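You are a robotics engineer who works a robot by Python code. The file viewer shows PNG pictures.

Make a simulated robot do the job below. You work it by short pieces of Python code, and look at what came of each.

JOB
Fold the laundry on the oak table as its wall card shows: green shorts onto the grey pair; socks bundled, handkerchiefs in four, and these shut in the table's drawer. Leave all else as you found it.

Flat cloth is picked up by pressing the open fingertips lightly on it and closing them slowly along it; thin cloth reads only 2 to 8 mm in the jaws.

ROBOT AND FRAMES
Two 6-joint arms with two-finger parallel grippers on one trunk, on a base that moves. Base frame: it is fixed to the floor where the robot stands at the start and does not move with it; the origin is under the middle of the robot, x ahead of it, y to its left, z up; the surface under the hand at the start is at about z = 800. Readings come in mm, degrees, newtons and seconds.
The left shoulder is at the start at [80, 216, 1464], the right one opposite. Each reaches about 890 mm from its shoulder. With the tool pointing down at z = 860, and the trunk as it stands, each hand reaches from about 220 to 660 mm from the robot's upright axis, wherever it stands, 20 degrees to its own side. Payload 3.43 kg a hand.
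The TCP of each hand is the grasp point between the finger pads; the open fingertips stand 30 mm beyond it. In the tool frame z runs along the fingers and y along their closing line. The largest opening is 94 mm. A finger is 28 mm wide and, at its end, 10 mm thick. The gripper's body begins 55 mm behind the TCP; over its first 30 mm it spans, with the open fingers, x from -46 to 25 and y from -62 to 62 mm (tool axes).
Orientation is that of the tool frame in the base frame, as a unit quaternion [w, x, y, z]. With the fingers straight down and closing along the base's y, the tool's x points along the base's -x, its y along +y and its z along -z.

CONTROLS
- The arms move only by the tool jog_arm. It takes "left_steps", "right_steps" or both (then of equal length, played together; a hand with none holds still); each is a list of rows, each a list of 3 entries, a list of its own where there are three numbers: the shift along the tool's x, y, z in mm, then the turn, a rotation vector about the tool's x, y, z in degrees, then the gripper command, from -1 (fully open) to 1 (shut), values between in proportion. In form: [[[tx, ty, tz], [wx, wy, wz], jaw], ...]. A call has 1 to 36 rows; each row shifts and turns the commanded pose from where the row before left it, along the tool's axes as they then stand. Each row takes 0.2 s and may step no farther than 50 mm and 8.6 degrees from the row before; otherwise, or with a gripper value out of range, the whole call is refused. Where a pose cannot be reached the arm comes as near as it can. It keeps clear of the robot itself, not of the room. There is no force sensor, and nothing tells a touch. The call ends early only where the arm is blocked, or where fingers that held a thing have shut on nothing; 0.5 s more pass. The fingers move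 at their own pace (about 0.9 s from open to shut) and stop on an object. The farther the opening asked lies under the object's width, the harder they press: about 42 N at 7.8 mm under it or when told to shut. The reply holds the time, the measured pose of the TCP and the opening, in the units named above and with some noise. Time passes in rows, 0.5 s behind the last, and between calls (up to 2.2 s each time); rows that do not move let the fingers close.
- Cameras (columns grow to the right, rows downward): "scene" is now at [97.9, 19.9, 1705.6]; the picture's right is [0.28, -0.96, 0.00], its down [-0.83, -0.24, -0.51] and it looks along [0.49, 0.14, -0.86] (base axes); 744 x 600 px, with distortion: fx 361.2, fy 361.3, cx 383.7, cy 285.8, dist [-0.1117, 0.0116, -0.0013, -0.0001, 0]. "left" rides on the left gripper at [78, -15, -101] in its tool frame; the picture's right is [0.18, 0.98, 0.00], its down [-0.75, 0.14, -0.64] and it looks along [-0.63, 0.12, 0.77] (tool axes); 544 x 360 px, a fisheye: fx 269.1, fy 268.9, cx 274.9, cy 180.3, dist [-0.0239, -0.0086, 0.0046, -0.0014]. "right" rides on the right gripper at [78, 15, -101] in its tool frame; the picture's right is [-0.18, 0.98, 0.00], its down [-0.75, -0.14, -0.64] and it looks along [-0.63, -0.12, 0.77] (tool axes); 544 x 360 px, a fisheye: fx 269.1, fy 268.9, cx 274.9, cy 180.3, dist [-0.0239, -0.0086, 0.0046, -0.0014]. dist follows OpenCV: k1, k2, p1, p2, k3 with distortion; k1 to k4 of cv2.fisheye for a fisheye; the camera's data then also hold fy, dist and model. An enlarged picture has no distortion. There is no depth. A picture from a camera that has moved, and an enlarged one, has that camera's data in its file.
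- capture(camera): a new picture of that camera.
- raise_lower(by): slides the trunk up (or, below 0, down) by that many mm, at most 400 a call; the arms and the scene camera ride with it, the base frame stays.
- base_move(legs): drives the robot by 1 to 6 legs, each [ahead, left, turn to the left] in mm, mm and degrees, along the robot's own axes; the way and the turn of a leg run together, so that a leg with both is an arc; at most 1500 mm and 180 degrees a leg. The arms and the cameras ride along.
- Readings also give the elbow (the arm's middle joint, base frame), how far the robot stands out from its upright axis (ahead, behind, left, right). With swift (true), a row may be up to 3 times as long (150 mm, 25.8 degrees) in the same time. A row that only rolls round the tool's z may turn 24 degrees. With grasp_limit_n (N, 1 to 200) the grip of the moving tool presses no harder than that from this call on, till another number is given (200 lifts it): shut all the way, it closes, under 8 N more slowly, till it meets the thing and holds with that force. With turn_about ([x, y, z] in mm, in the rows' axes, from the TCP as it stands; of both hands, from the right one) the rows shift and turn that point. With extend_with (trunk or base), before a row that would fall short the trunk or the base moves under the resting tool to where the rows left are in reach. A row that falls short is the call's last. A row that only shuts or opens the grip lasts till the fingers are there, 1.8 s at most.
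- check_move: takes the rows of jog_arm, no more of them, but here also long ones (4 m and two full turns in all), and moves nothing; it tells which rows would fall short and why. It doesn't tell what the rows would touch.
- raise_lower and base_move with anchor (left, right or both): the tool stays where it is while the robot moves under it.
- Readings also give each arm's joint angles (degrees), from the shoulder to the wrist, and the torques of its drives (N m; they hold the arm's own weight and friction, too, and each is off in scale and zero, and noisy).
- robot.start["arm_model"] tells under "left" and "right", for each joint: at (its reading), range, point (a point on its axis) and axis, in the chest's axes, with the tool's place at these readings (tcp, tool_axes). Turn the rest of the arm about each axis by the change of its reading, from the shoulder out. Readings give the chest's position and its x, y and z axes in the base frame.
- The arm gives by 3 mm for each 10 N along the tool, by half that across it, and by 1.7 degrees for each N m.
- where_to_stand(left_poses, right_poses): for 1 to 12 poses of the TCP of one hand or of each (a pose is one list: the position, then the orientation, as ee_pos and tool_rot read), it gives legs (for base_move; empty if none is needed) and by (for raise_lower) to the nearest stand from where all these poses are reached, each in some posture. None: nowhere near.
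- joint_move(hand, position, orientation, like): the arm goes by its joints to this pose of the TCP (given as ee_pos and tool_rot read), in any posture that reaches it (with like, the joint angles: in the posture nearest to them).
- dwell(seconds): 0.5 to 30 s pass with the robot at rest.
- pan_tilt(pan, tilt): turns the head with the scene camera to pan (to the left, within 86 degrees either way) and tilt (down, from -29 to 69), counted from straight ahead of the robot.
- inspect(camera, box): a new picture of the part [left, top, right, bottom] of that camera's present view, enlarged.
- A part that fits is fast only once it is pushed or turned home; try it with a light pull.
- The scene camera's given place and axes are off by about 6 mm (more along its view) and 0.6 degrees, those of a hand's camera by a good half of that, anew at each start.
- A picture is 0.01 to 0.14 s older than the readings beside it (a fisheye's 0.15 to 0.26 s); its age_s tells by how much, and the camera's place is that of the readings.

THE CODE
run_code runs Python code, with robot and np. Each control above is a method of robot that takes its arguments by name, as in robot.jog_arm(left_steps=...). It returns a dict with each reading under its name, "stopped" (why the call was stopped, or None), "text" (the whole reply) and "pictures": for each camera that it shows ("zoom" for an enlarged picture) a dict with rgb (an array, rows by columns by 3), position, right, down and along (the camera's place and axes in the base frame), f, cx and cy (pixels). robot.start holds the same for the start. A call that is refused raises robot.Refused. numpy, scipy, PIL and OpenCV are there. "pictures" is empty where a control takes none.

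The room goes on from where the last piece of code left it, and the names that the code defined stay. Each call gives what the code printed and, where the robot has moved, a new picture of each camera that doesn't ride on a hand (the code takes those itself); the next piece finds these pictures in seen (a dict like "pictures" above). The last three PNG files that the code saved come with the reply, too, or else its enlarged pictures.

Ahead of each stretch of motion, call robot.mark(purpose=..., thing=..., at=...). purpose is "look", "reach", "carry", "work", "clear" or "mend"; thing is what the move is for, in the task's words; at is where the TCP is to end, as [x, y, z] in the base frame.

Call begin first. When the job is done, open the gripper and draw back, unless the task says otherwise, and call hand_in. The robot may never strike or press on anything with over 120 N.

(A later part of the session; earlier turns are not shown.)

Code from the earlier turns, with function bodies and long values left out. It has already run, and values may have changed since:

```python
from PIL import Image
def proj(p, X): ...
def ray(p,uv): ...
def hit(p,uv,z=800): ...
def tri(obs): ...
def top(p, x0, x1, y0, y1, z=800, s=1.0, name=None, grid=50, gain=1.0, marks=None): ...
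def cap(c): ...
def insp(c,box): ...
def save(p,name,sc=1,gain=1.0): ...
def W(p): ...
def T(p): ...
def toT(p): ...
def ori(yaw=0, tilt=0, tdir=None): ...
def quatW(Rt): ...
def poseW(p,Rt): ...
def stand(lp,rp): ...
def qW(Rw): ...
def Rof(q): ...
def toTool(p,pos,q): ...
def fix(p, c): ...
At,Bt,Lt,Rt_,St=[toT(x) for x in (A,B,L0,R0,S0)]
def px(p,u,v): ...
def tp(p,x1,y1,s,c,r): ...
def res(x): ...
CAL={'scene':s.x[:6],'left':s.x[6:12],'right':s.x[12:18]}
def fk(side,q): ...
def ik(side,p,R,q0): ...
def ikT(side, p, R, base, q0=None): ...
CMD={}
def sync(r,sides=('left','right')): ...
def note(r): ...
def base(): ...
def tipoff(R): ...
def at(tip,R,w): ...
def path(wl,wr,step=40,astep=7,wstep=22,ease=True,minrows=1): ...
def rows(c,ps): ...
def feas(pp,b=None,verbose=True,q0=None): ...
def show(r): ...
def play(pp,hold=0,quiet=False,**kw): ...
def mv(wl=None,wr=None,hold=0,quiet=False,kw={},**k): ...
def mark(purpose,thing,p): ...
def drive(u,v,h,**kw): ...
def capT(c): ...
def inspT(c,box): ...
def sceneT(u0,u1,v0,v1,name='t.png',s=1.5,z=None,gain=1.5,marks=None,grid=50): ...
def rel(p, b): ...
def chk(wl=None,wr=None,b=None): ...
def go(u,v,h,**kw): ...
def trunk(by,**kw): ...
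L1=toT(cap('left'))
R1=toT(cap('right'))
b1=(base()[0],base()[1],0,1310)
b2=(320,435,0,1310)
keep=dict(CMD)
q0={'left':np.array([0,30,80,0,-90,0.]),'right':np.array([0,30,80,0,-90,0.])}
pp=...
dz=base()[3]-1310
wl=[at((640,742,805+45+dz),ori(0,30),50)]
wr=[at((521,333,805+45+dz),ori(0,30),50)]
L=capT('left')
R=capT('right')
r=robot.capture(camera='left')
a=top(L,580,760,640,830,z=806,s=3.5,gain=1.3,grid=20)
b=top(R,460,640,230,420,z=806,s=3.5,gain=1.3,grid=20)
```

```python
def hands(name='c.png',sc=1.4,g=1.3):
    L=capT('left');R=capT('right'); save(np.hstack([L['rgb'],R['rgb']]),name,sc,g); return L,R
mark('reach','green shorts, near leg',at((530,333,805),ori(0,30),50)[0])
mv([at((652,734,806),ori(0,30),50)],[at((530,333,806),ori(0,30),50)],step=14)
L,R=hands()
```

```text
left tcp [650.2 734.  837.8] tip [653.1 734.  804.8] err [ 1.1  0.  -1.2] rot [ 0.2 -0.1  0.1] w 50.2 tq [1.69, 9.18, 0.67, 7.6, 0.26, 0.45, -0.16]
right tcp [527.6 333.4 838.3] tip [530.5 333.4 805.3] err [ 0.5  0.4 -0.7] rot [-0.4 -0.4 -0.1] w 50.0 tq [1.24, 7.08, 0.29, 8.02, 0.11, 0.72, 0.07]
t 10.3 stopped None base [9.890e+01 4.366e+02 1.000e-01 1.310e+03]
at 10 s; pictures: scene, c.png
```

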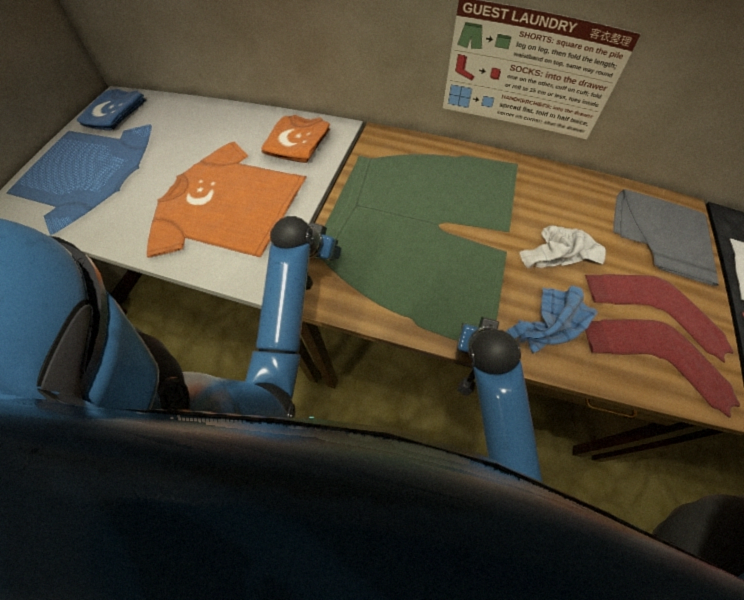

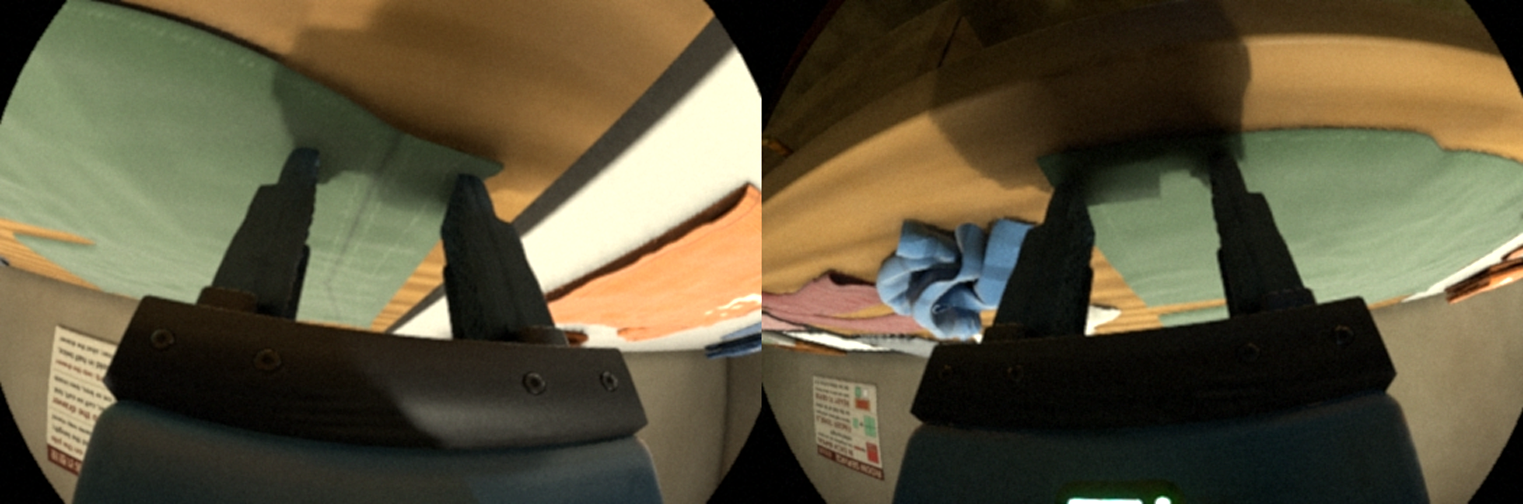

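```python
def dmv(dl=None,dr=None,w=None,**k):
    f=lambda s_,d: None if d is None else [[CMD[s_][0]+np.array(d,float),CMD[s_][1],CMD[s_][2] if w is None else w]]
    return mv(f('left',dl),f('right',dr),**k)
r=dmv([0,0,-3],[0,0,-3],ease=False)
```

```text
left tcp [650.1 734.  836. ] tip [653. 734. 803.] err [1. 0. 0.] rot [ 0.4 -0.2 -0. ] w 50.2 tq [1.47, 7.63, 0.72, 6.05, 0.07, 0.22, -0.09]
right tcp [527.7 333.4 835.7] tip [530.6 333.4 802.7] err [ 0.6  0.4 -0.3] rot [-0.4 -0.4 -0.1] w 50.0 tq [1.55, 6.51, 0.17, 7.48, 0.1, 0.7, 0.11]
t 10.9 stopped None base [9.8300e+01 4.3640e+02 1.0000e-01 1.3101e+03]
at 11 s; pictures: scene
```

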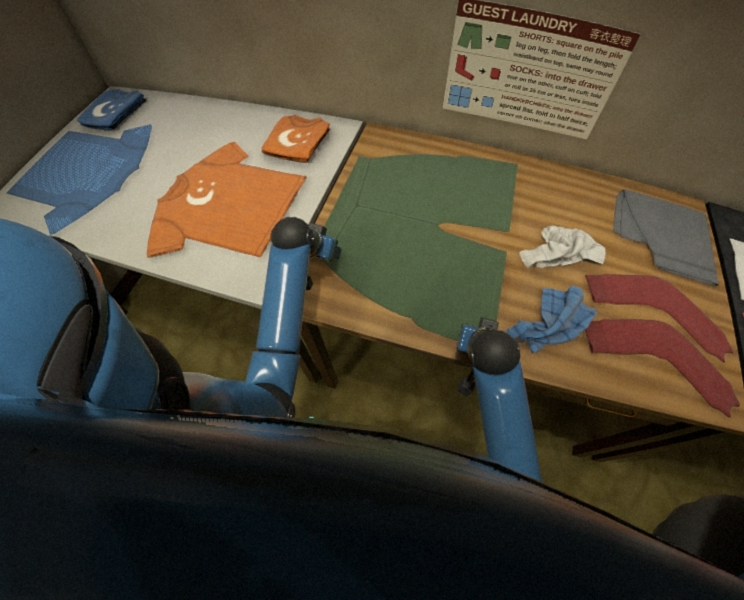

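```python
mark('work','green shorts, pinch the near leg',CMD['right'][0]+[0,21,-2])
r=dmv([0,0,-1.3],[0,0,-1.7],ease=False)
pp=path([[CMD['left'][0]+[0,-21,0],CMD['left'][1],6],[CMD['left'][0]+[0,-21,0],CMD['left'][1],0]],[[CMD['right'][0]+[0,21,0],CMD['right'][1],6],[CMD['right'][0]+[0,21,0],CMD['right'][1],0]],wstep=6.3,ease=False)
r=play(pp,hold=1)
L,R=hands()
```

```text
left tcp [650.  734.1 835.8] tip [652.9 734.1 802.8] err [0.9 0.1 1.1] rot [ 0.5 -0.3  0. ] w 50.2 tq [1.89, 6.81, 0.55, 5.72, 0.12, 0.14, -0.18]
right tcp [527.8 333.4 835. ] tip [530.7 333.4 802. ] err [0.7 0.4 0.7] rot [-0.4 -0.5 -0.1] w 50.0 tq [1.11, 5.18, 0.4, 6.25, 0.27, 0.37, 0.07]
t 11.2 stopped None base [9.8200e+01 4.3640e+02 1.0000e-01 1.3101e+03]
left tcp [650.2 713.2 835.8] tip [653.1 713.2 802.8] err [1.1 0.2 1.1] rot [ 0.  -0.5 -0.2] w 4.1 tq [1.88, 7.03, 0.5, 6.15, 0.08, 0.03, -0.19]
right tcp [527.5 354.5 835.3] tip [530.4 354.5 802.3] err [0.4 0.5 1. ] rot [-0.3 -0.6 -0.2] w 8.4 tq [1.05, 5.69, 0.23, 5.68, 0.61, 0.21, 0.05]
t 18.8 stopped None base [9.820e+01 4.363e+02 1.000e-01 1.310e+03]
at 19 s; pictures: scene, c.png
```

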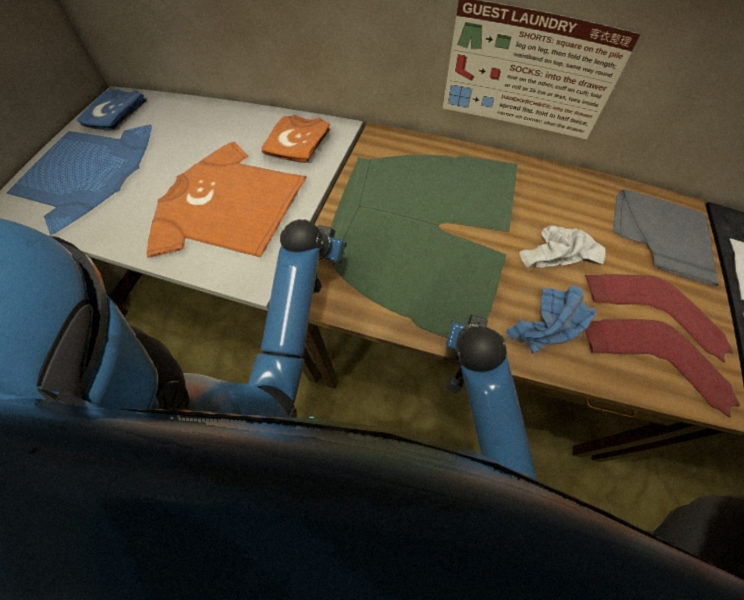

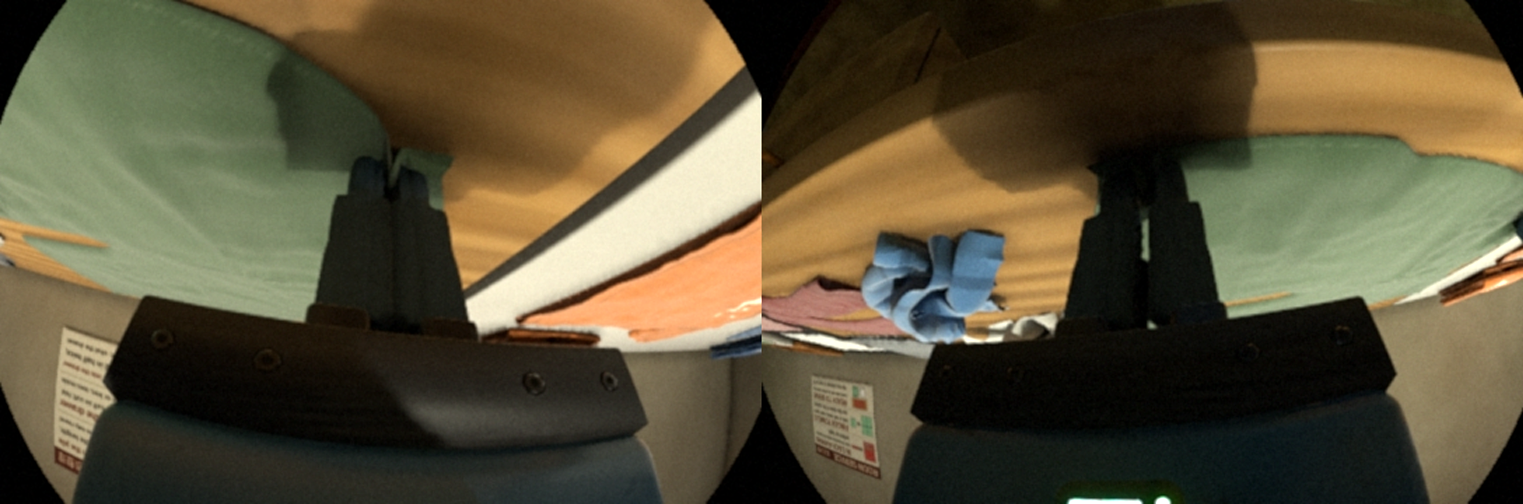

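```python
mark('work','green shorts, leg on leg',[700,355,1085])
mv([at((660,713,845),ori(0,32),0),at((685,713,900),ori(0,36),0),at((718,713,935),ori(0,40),0)],[at((545,355,875),ori(0,36),0),at((605,355,980),ori(0,45),0),at((700,355,1052),ori(0,55),0)],step=32)
L,R=hands()
save(inspT('scene',[290,130,560,350]),'d.png',gain=1.5)
```

```text
left tcp [710.5 712.5 965.5] tip [719.  712.5 933.5] err [ 1.  -0.5 -1.5] rot [0.4 0.1 0.1] w 3.8 tq [2.24, 12.12, 0.44, 7.52, 0.16, 0.72, -0.19]
right tcp [ 684.   356.8 1080.5] tip [ 700.5  356.8 1051.8] err [ 0.5  1.8 -0.2] rot [-0.1 -0.3  0.2] w 3.2 tq [1.85, 15.22, 0.29, 7.34, 0.1, 1.21, 0.0]
t 21.5 stopped None base [9.930e+01 4.367e+02 1.000e-01 1.310e+03]
at 24 s; pictures: scene, c.png, d.png
```

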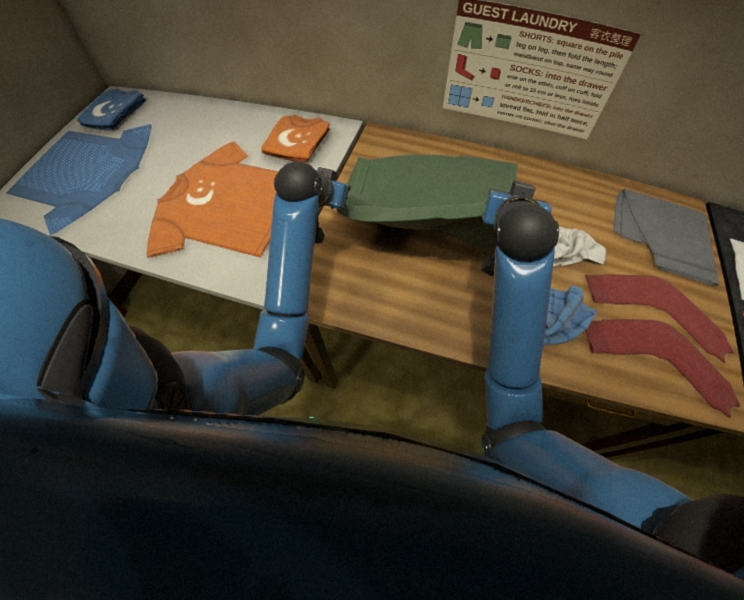

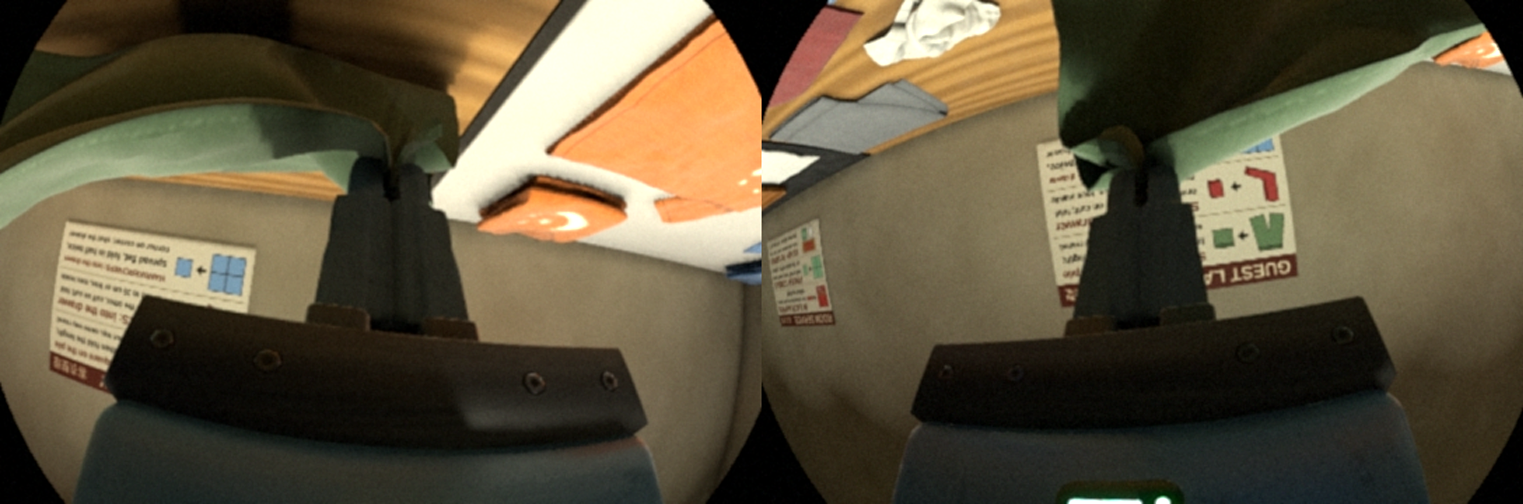

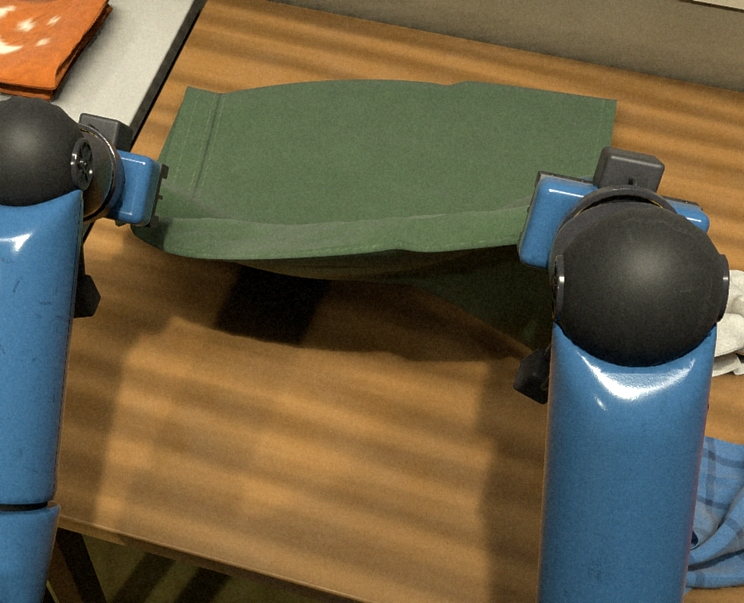

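```python
ZT=801.0
Z=sceneT(700,1240,200,860,s=1.6,z=805,marks=[(1146,296),(1030,780)])
```

```text
at 25 s; pictures: t.png
```

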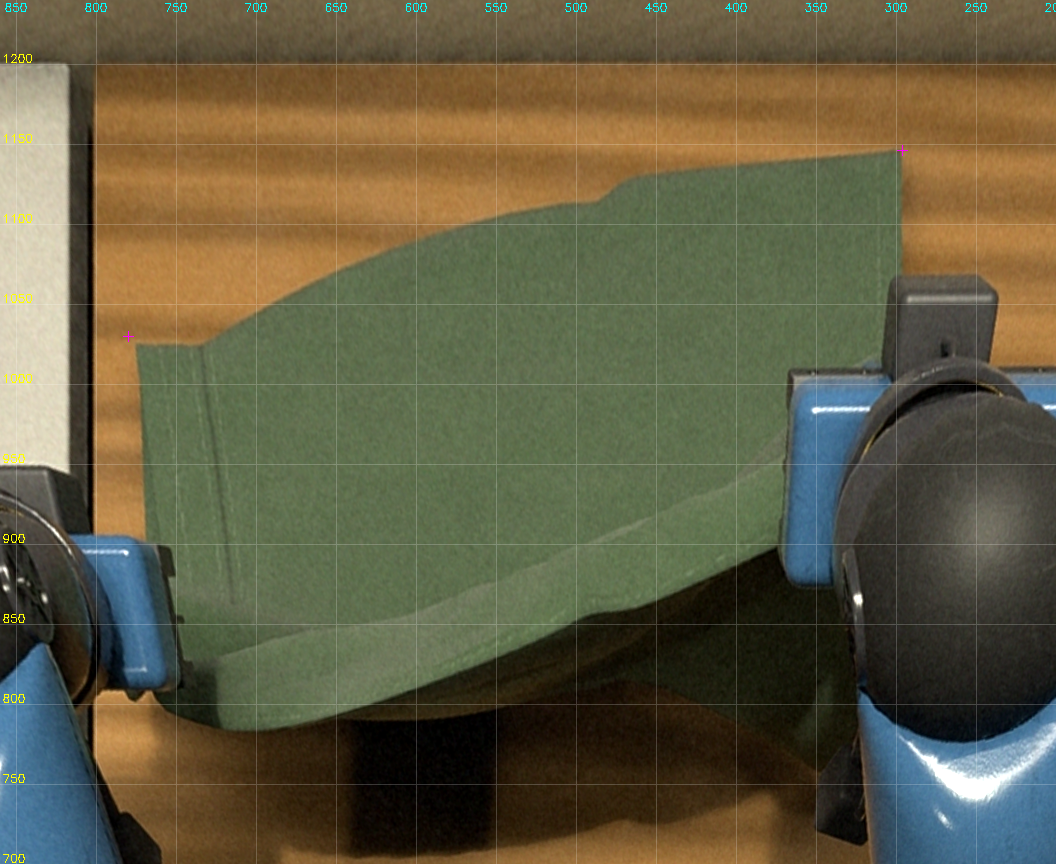

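```python
mark('work','green shorts, leg on leg',[905,355,1080])
r=go(316,436,0)
L,R=hands()
Z=sceneT(700,1240,200,860,s=1.6,z=805,marks=[(1146,296),(1025,775)])
```

```text
left tcp [924.6 708.8 964.9] tip [933.  709.  932.9] err [0. 0. 0.] rot [0. 0. 0.] w 3.8 tq [1.77, 11.99, 0.47, 7.35, 0.08, 0.73, -0.1]
right tcp [ 896.7  352.9 1079.9] tip [ 913.3  352.8 1051.3] err [0. 0. 0.] rot [0. 0. 0.] w 3.2 tq [1.12, 15.68, 0.01, 6.79, 0.04, 1.21, 0.0]
t 27.9 stopped None base [ 313.1  434.9   -0.  1310. ]
at 30 s; pictures: scene, c.png, t.png
```

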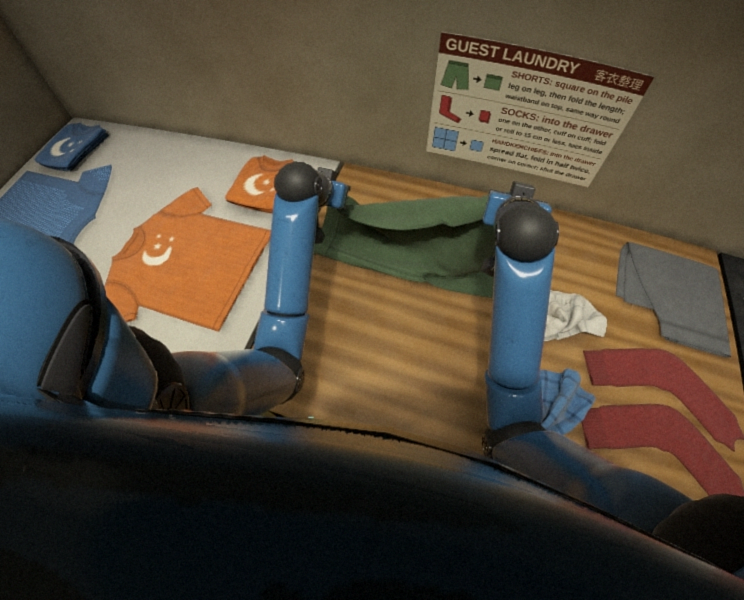

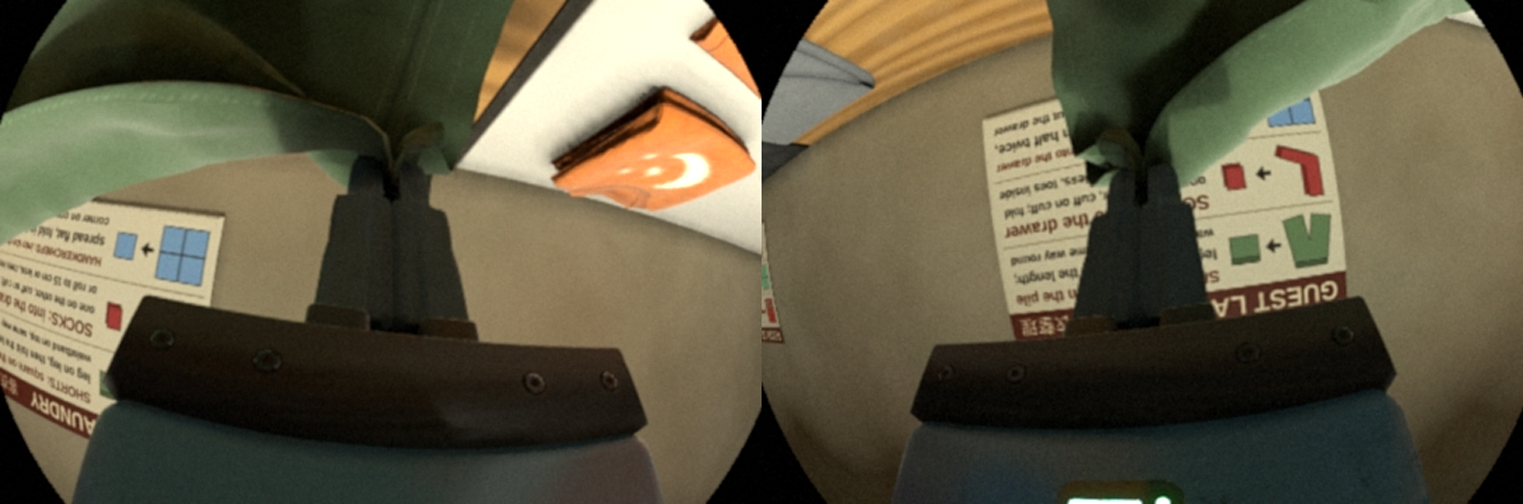

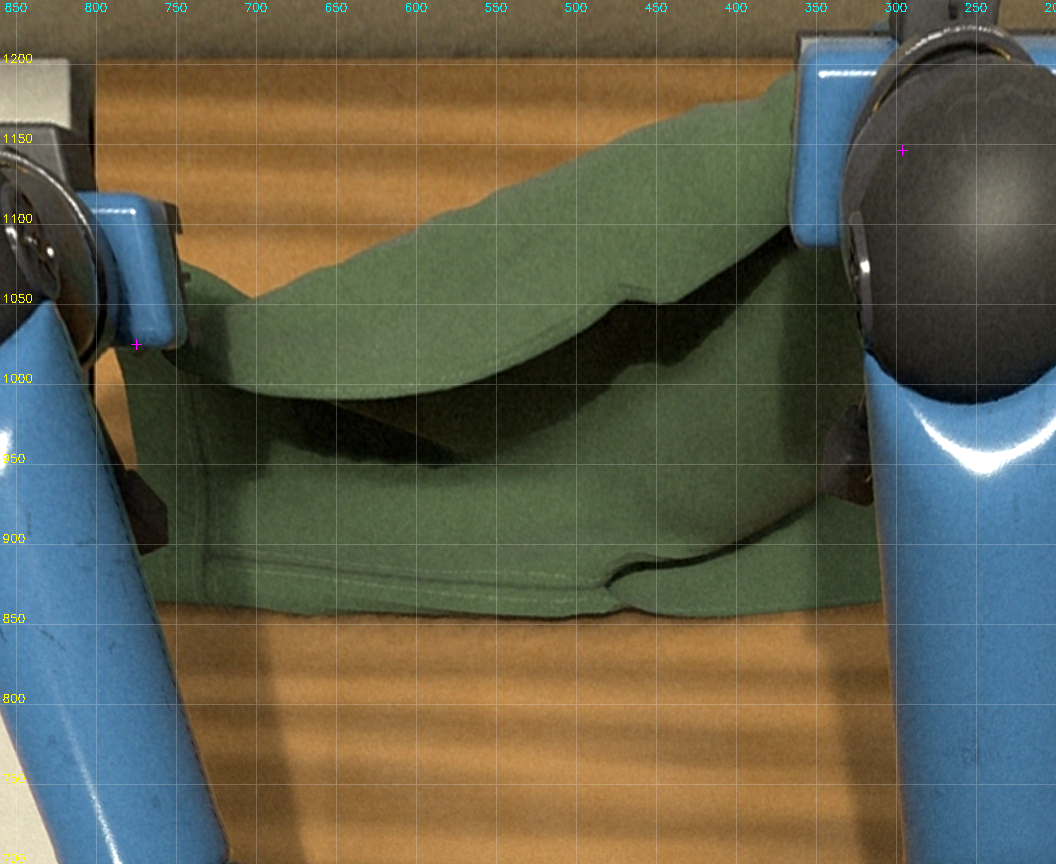

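```python
mark('work','green shorts, leg on leg',[965,355,955])
wl=[at((908,712,927),ori(0,38),0),at((903,712,908),ori(0,33),0),at((928,712,870),ori(0,18),0)]
wr=[at((872,354,1050),ori(0,55),0),at((878,354,1020),ori(0,53),0),at((965,354,932),ori(0,40),0)]
feas(path(wl,wr,step=22))
mv(wl,wr,step=22)
L,R=hands()
Z=sceneT(700,1240,200,860,s=1.6,z=805,marks=[(1146,296),(1025,775)])
```

```text
left 11 err 0.0 bad [] qmin [  7.  12.  93.   2. -98.  -7.] qmax [  9.  23. 115.   6. -87.  -7.] dq 3.8 elbz 963 camz 972
right 11 err 0.0 bad [] qmin [-24.  10. 101. -20. -91.  14.] qmax [-17.  21. 132. -11. -83.  16.] dq 5.7 elbz 959 camz 991
left tcp [931.6 713.  902.8] tip [927.6 713.  869.9] err [-0.4  1.  -0.1] rot [ 0.1 -0.3  0.2] w 3.8 tq [1.95, 14.67, 0.56, 7.29, 0.04, 0.31, -0.15]
right tcp [956.4 355.2 964.6] tip [964.9 355.2 932.6] err [-0.1  1.2  0.6] rot [-0.1 -0.1 -0. ] w 3.2 tq [1.23, 18.07, 0.14, 8.37, 0.05, 0.88, 0.04]
t 33.1 stopped None base [ 312.2  435.    -0.  1310. ]
at 33 s; pictures: scene, c.png, t.png
```

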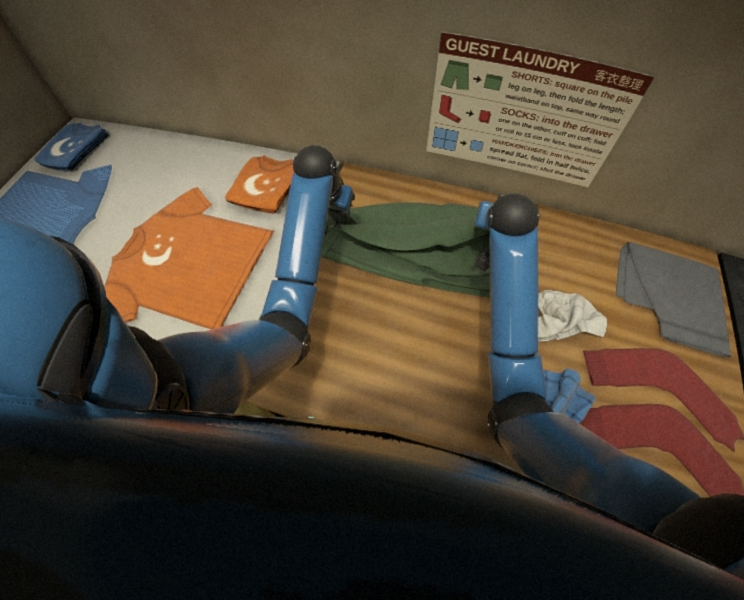

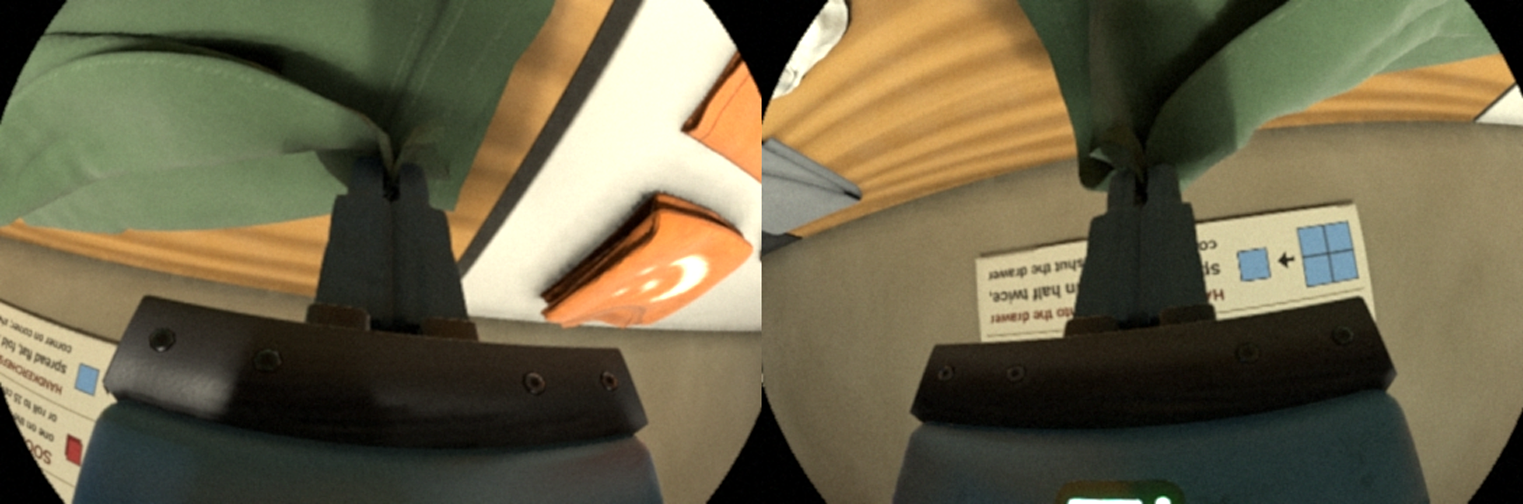

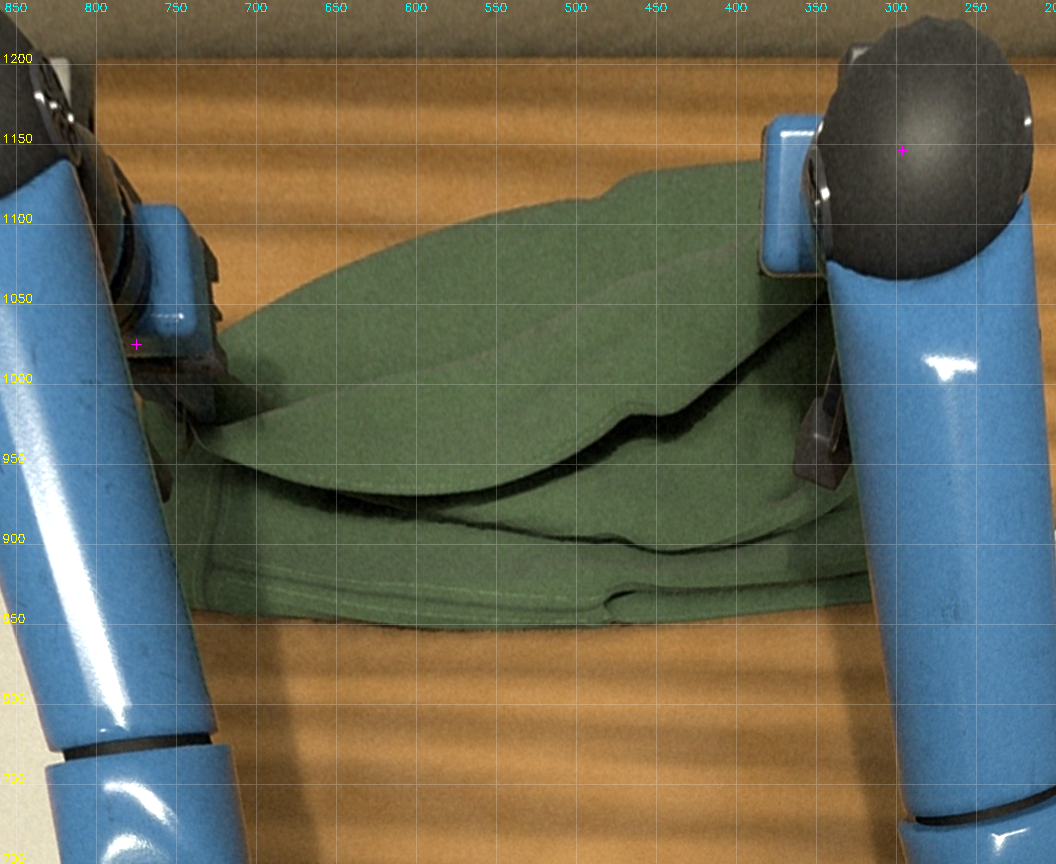

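```python
mark('work','green shorts, leg on leg',[1100,352,848])
wl=[at((968,714,845),ori(0,5),0),at((992,716,815),ori(0,-5),0)]
wr=[at((1050,352,875),ori(0,36),0),at((1108,350,816),ori(0,35),0)]
feas(path(wl,wr,step=22))
mv(wl,wr,step=22)
L,R=hands()
Z=sceneT(700,1240,200,860,s=1.6,z=808,marks=[(1146,296),(1025,775)])
```

```text
left 10 err 0.0 bad [] qmin [  6.  25.  41.  -1. -98.  -7.] qmax [  7.  48.  89.   2. -94.  -6.] dq 6.5 elbz 998 camz 954
right 10 err 0.0 bad [] qmin [-17.  22.  32. -11. -82.  14.] qmax [-12.  49.  98.  -9. -47.  17.] dq 11.5 elbz 988 camz 887
left tcp [981.1 716.6 847.9] tip [992.4 716.6 816.8] err [0.4 0.6 1.8] rot [-0.  -0.2  0.1] w 3.8 tq [3.04, 17.33, 0.48, 6.35, -0.2, -0.3, -0.19]
right tcp [1102.3  351.2  849.5] tip [1108.1  351.2  816.9] err [0.1 1.2 0.9] rot [-0.  -0.  -0.1] w 3.2 tq [2.99, 25.04, -0.03, 8.71, -0.04, 0.83, -0.06]
t 35.6 stopped None base [ 312.   434.7   -0.  1310.1]
at 36 s; pictures: scene, c.png, t.png
```

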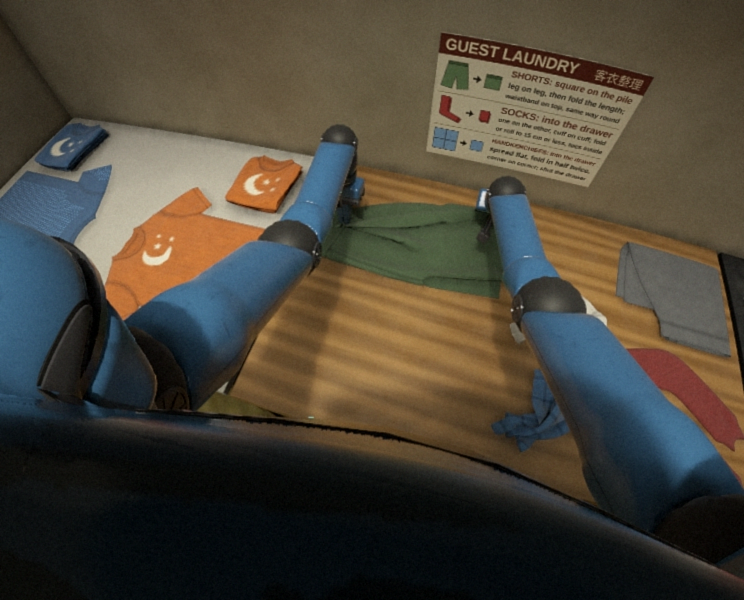

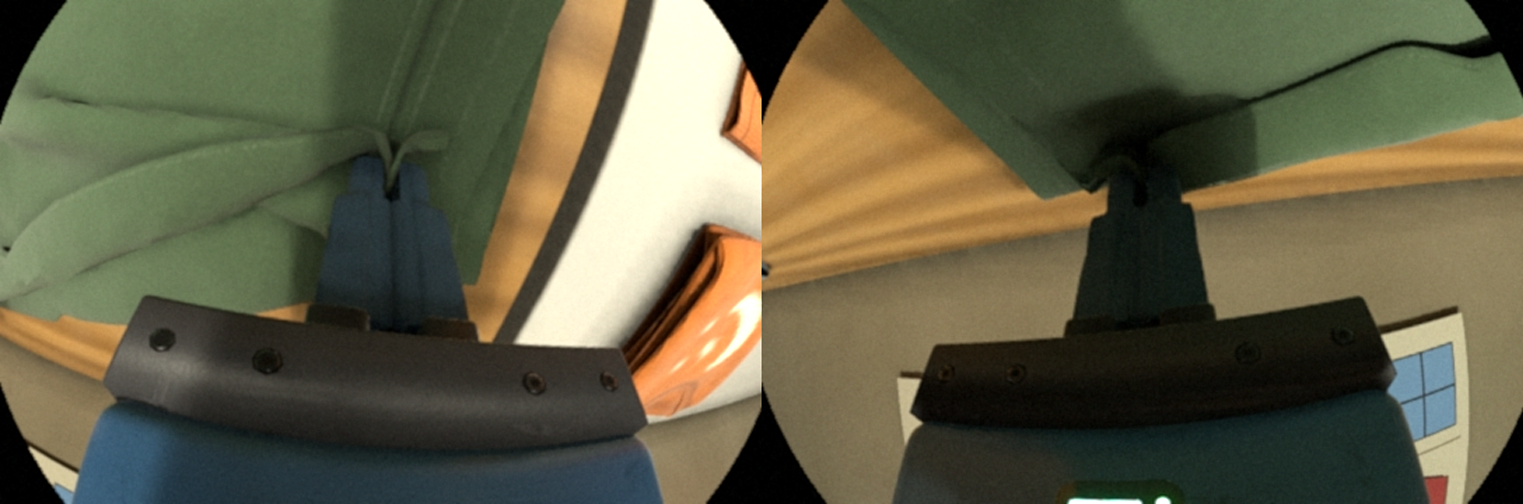

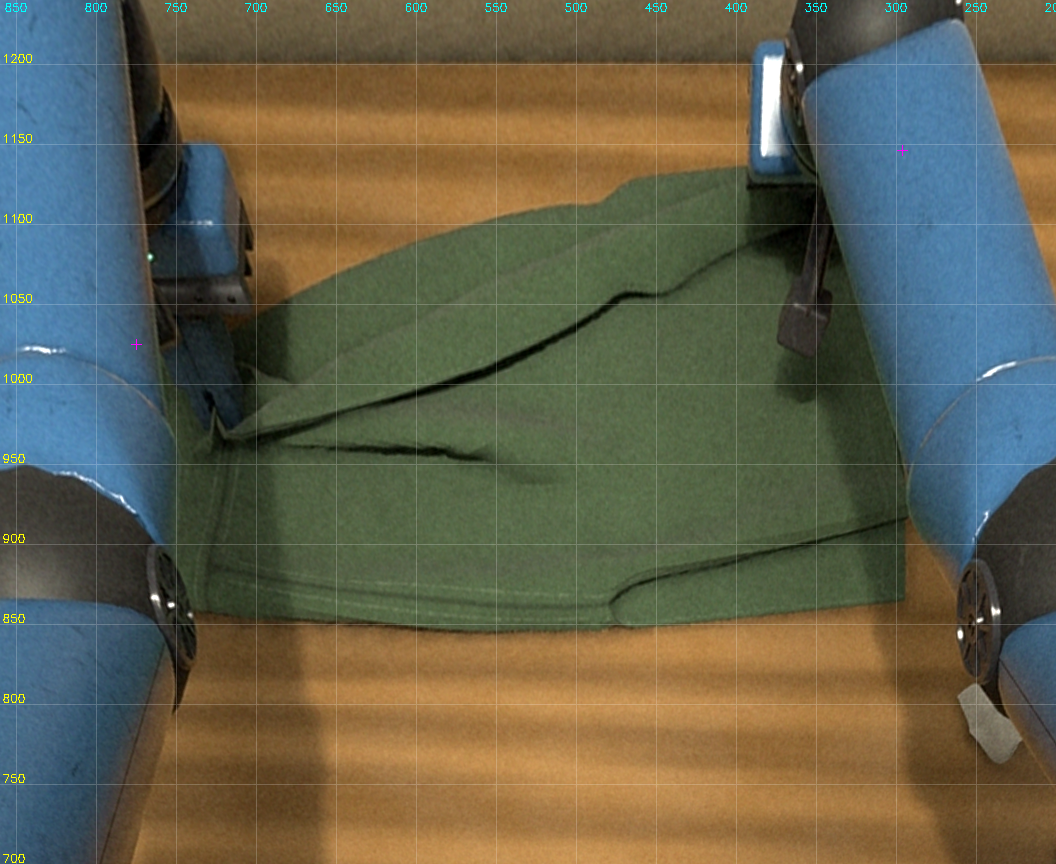

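```python
keep=dict(CMD)
wl=[at((960,716,858),ori(0,10),0),at((860,712,875),ori(0,24),0),at((790,709,842),ori(0,30),0),at((770,708,806),ori(0,30),0)]
wr=[at((1050,348,875),ori(0,36),0),at((880,342,900),ori(0,38),0),at((750,337,855),ori(0,34),0),at((705,335,806),ori(0,30),0)]
f=feas(path(wl,wr,step=34)); print(chk(wl,wr))
CMD['left']=wl[-1];CMD['right']=wr[-1]
q0={k:v[0][-1] for k,v in f.items()}
for tl in (3,6,10,14):
  for z in (802,815,830):
    print(tl,z,round(ikT('right',*at((700,300,z),ori(90,tl,0),0)[:2],base(),q0['right'])[1],1),round(ikT('left',*at((765,745,z),ori(-90,tl,0),0)[:2],base(),q0['left'])[1],1))
for tip,tls in (((730,310,860),(15,25,35)),((760,315,950),(30,40,50,60)),((790,315,1040),(40,50,60,70)),((810,315,1085),(50,60,70))):
    print(tip,[round(ikT('right',*at(tip,ori(90,tl,0),0)[:2],base(),q0['right'])[1],1) for tl in tls])
for tip,tls in (((770,750,880),(15,25,35)),((775,750,970),(30,40,50,60))):
    print(tip,[round(ikT('left',*at(tip,ori(-90,tl,0),0)[:2],base(),q0['left'])[1],1) for tl in tls])
CMD.update(keep)
```

```text
left 15 err 0.0 bad [] qmin [   6.  -11.   50.   -0. -100.  -11.] qmax [ 12.  44. 122.   6. -80.  -6.] dq 13.9 elbz 946 camz 887
right 15 err 0.0 bad [] qmin [-29. -18.  44. -14. -88.  14.] qmax [-13.  45. 128.  -8. -54.  28.] dq 15.9 elbz 946 camz 887
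every row is in reach
3 802 0.0 0.0
3 815 0.0 0.0
3 830 1.5 0.0
6 802 0.0 0.0
6 815 0.0 0.0
6 830 0.0 0.0
10 802 0.0 0.0
10 815 0.0 0.0
10 830 0.0 0.0
14 802 0.0 0.0
14 815 0.0 0.0
14 830 0.0 0.0
(730, 310, 860) [np.float64(0.0), np.float64(0.0), np.float64(0.0)]
(760, 315, 950) [np.float64(0.0), np.float64(0.0), np.float64(0.0), np.float64(0.0)]
(790, 315, 1040) [np.float64(0.0), np.float64(0.8), np.float64(1.8), np.float64(0.0)]
(810, 315, 1085) [np.float64(0.1), np.float64(8.1), np.float64(4.0)]
(770, 750, 880) [np.float64(0.0), np.float64(0.0), np.float64(0.0)]
(775, 750, 970) [np.float64(0.0), np.float64(0.0), np.float64(0.0), np.float64(0.0)]
at 36 s; pictures: scene
```

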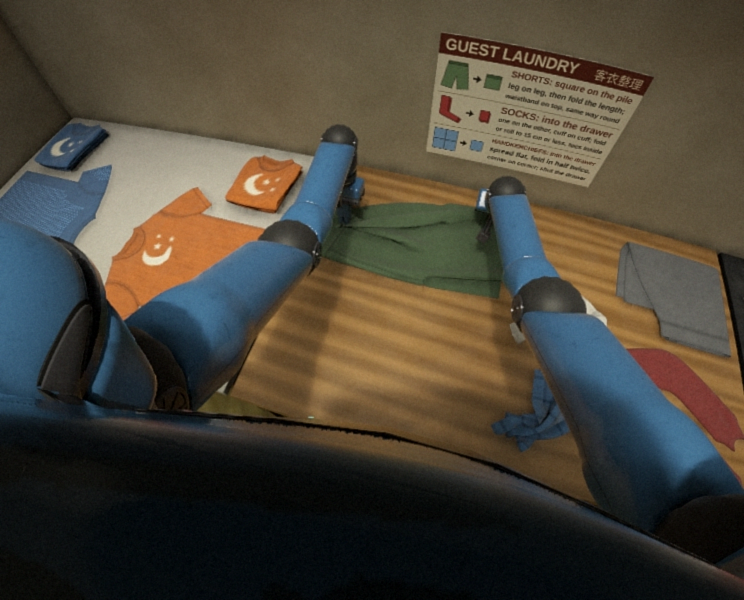

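```python
mark('mend','green shorts, curled side seam',[700,335,838])
wl=[at((960,716,860),ori(0,10),0),at((860,712,882),ori(0,24),0),at((778,709,855),ori(0,30),0),at((768,708,804),ori(0,30),0)]
wr=[at((1050,348,875),ori(0,36),0),at((880,342,905),ori(0,38),0),at((722,337,862),ori(0,34),0),at((703,335,804),ori(0,30),0)]
mv(wl,wr,step=[30,36,34,20])
L,R=hands()
Z=sceneT(600,1240,200,860,s=1.6,z=806,marks=[(1146,296),(1025,775)])
```

```text
left tcp [764.  708.2 837.7] tip [766.9 708.2 804.7] err [-1.1  0.2  0.7] rot [-0.  -0.1  0.2] w 3.8 tq [1.47, 3.69, 0.72, 7.77, 0.16, 0.32, -0.1]
right tcp [699.6 335.4 837.7] tip [702.5 335.4 804.7] err [-0.5  0.4  0.7] rot [-0.1 -0.3  0.1] w 3.2 tq [0.93, 4.1, 0.04, 7.02, 0.16, 0.3, 0.02]
t 39.8 stopped None base [ 311.6  434.9   -0.  1310.1]
at 40 s; pictures: scene, c.png, t.png
```

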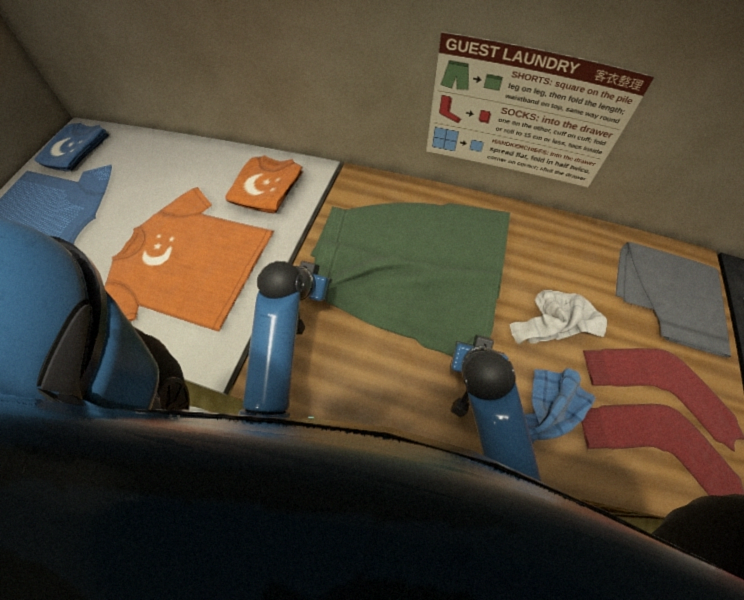

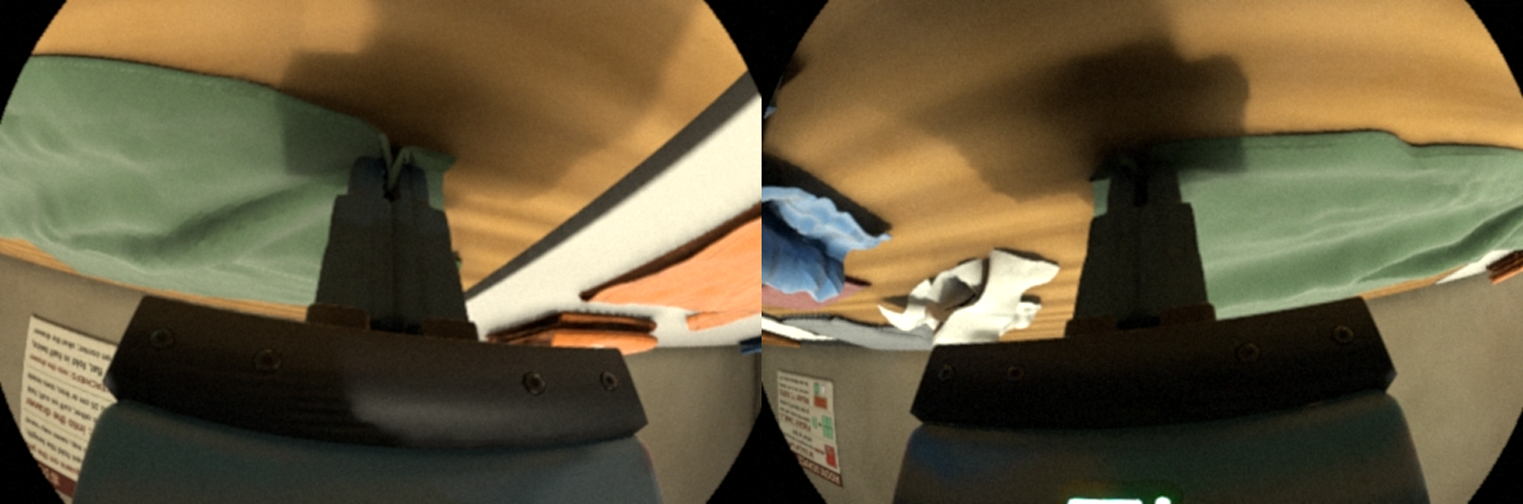

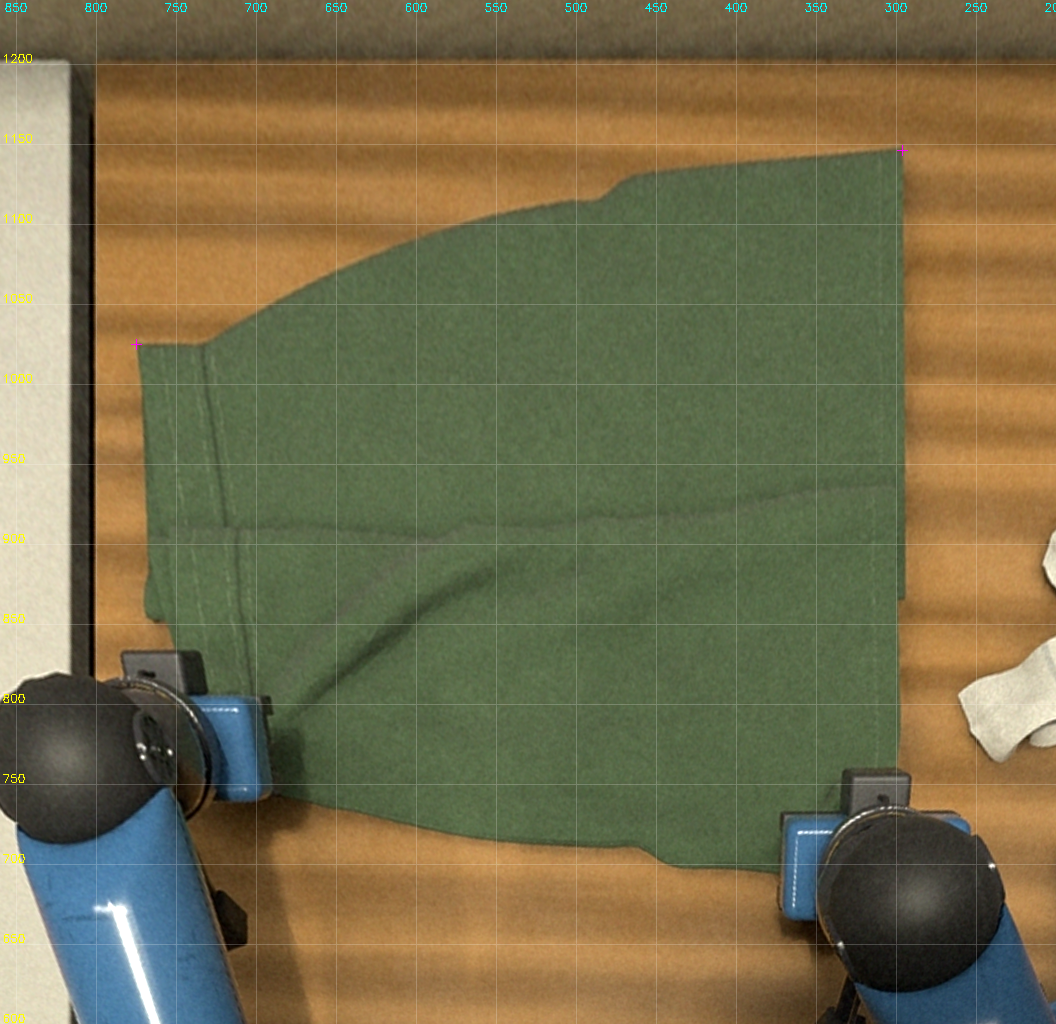

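```python
mark('mend','green shorts, new grip along the side seam',[700,300,860])
wl=[at((768,708,802.3),ori(0,30),0),at((768,729,802.3),ori(0,30),50)]
wr=[at((703,335,802.0),ori(0,30),0),at((703,314,802.0),ori(0,30),50)]
mv(wl,wr,wstep=10,ease=False,hold=1,quiet=True)
def tipc(p,R,w): # place by the middle of the fingertips' end
    return [np.asarray(p,float)-R[:,2]*30,R,w]
wl=[at((768,729,830),ori(0,30),50),tipc((764,745,840),ori(-90,12,0),34)]
wr=[at((703,314,830),ori(0,30),50),tipc((700,303,838),ori(90,12,0),34)]
feas(path(wl,wr))
mv(wl,wr,step=20,astep=8)
L,R=hands()
a=top(L,690,870,660,850,z=805,s=3.5,gain=1.3,grid=20)
b=top(R,630,810,220,410,z=805,s=3.5,gain=1.3,grid=20)
Image.fromarray(np.hstack([a,b])).save('t.png')
```

```text
left 15 err 0.0 bad [] qmin [  16.  -10.  118.    4. -107. -105.] qmax [ 18.   1. 123.  10. -84. -15.] dq 7.0 elbz 946 camz 907
right 15 err 0.0 bad [] qmin [ -25.  -19.  128.  -12. -107.  -74.] qmax [-18.  -9. 131.  -2. -84.  23.] dq 7.9 elbz 947 camz 907
left tcp [756.8 745.9 870.1] tip [763.1 745.9 840.8] err [-0.9  0.9  0.8] rot [-0.1  0.1  0.1] w 33.5 tq [1.98, 7.73, 0.26, 6.99, 0.15, 0.19, -0.1]
right tcp [694.2 304.5 867.6] tip [700.4 304.5 838.3] err [0.4 1.5 0.3] rot [-0.1  0.1  0.1] w 33.2 tq [1.28, 7.26, 0.64, 7.14, 0.33, 0.42, 0.11]
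t 45.0 stopped None base [ 312.   435.1   -0.  1310. ]
at 45 s; pictures: scene, c.png, t.png
```

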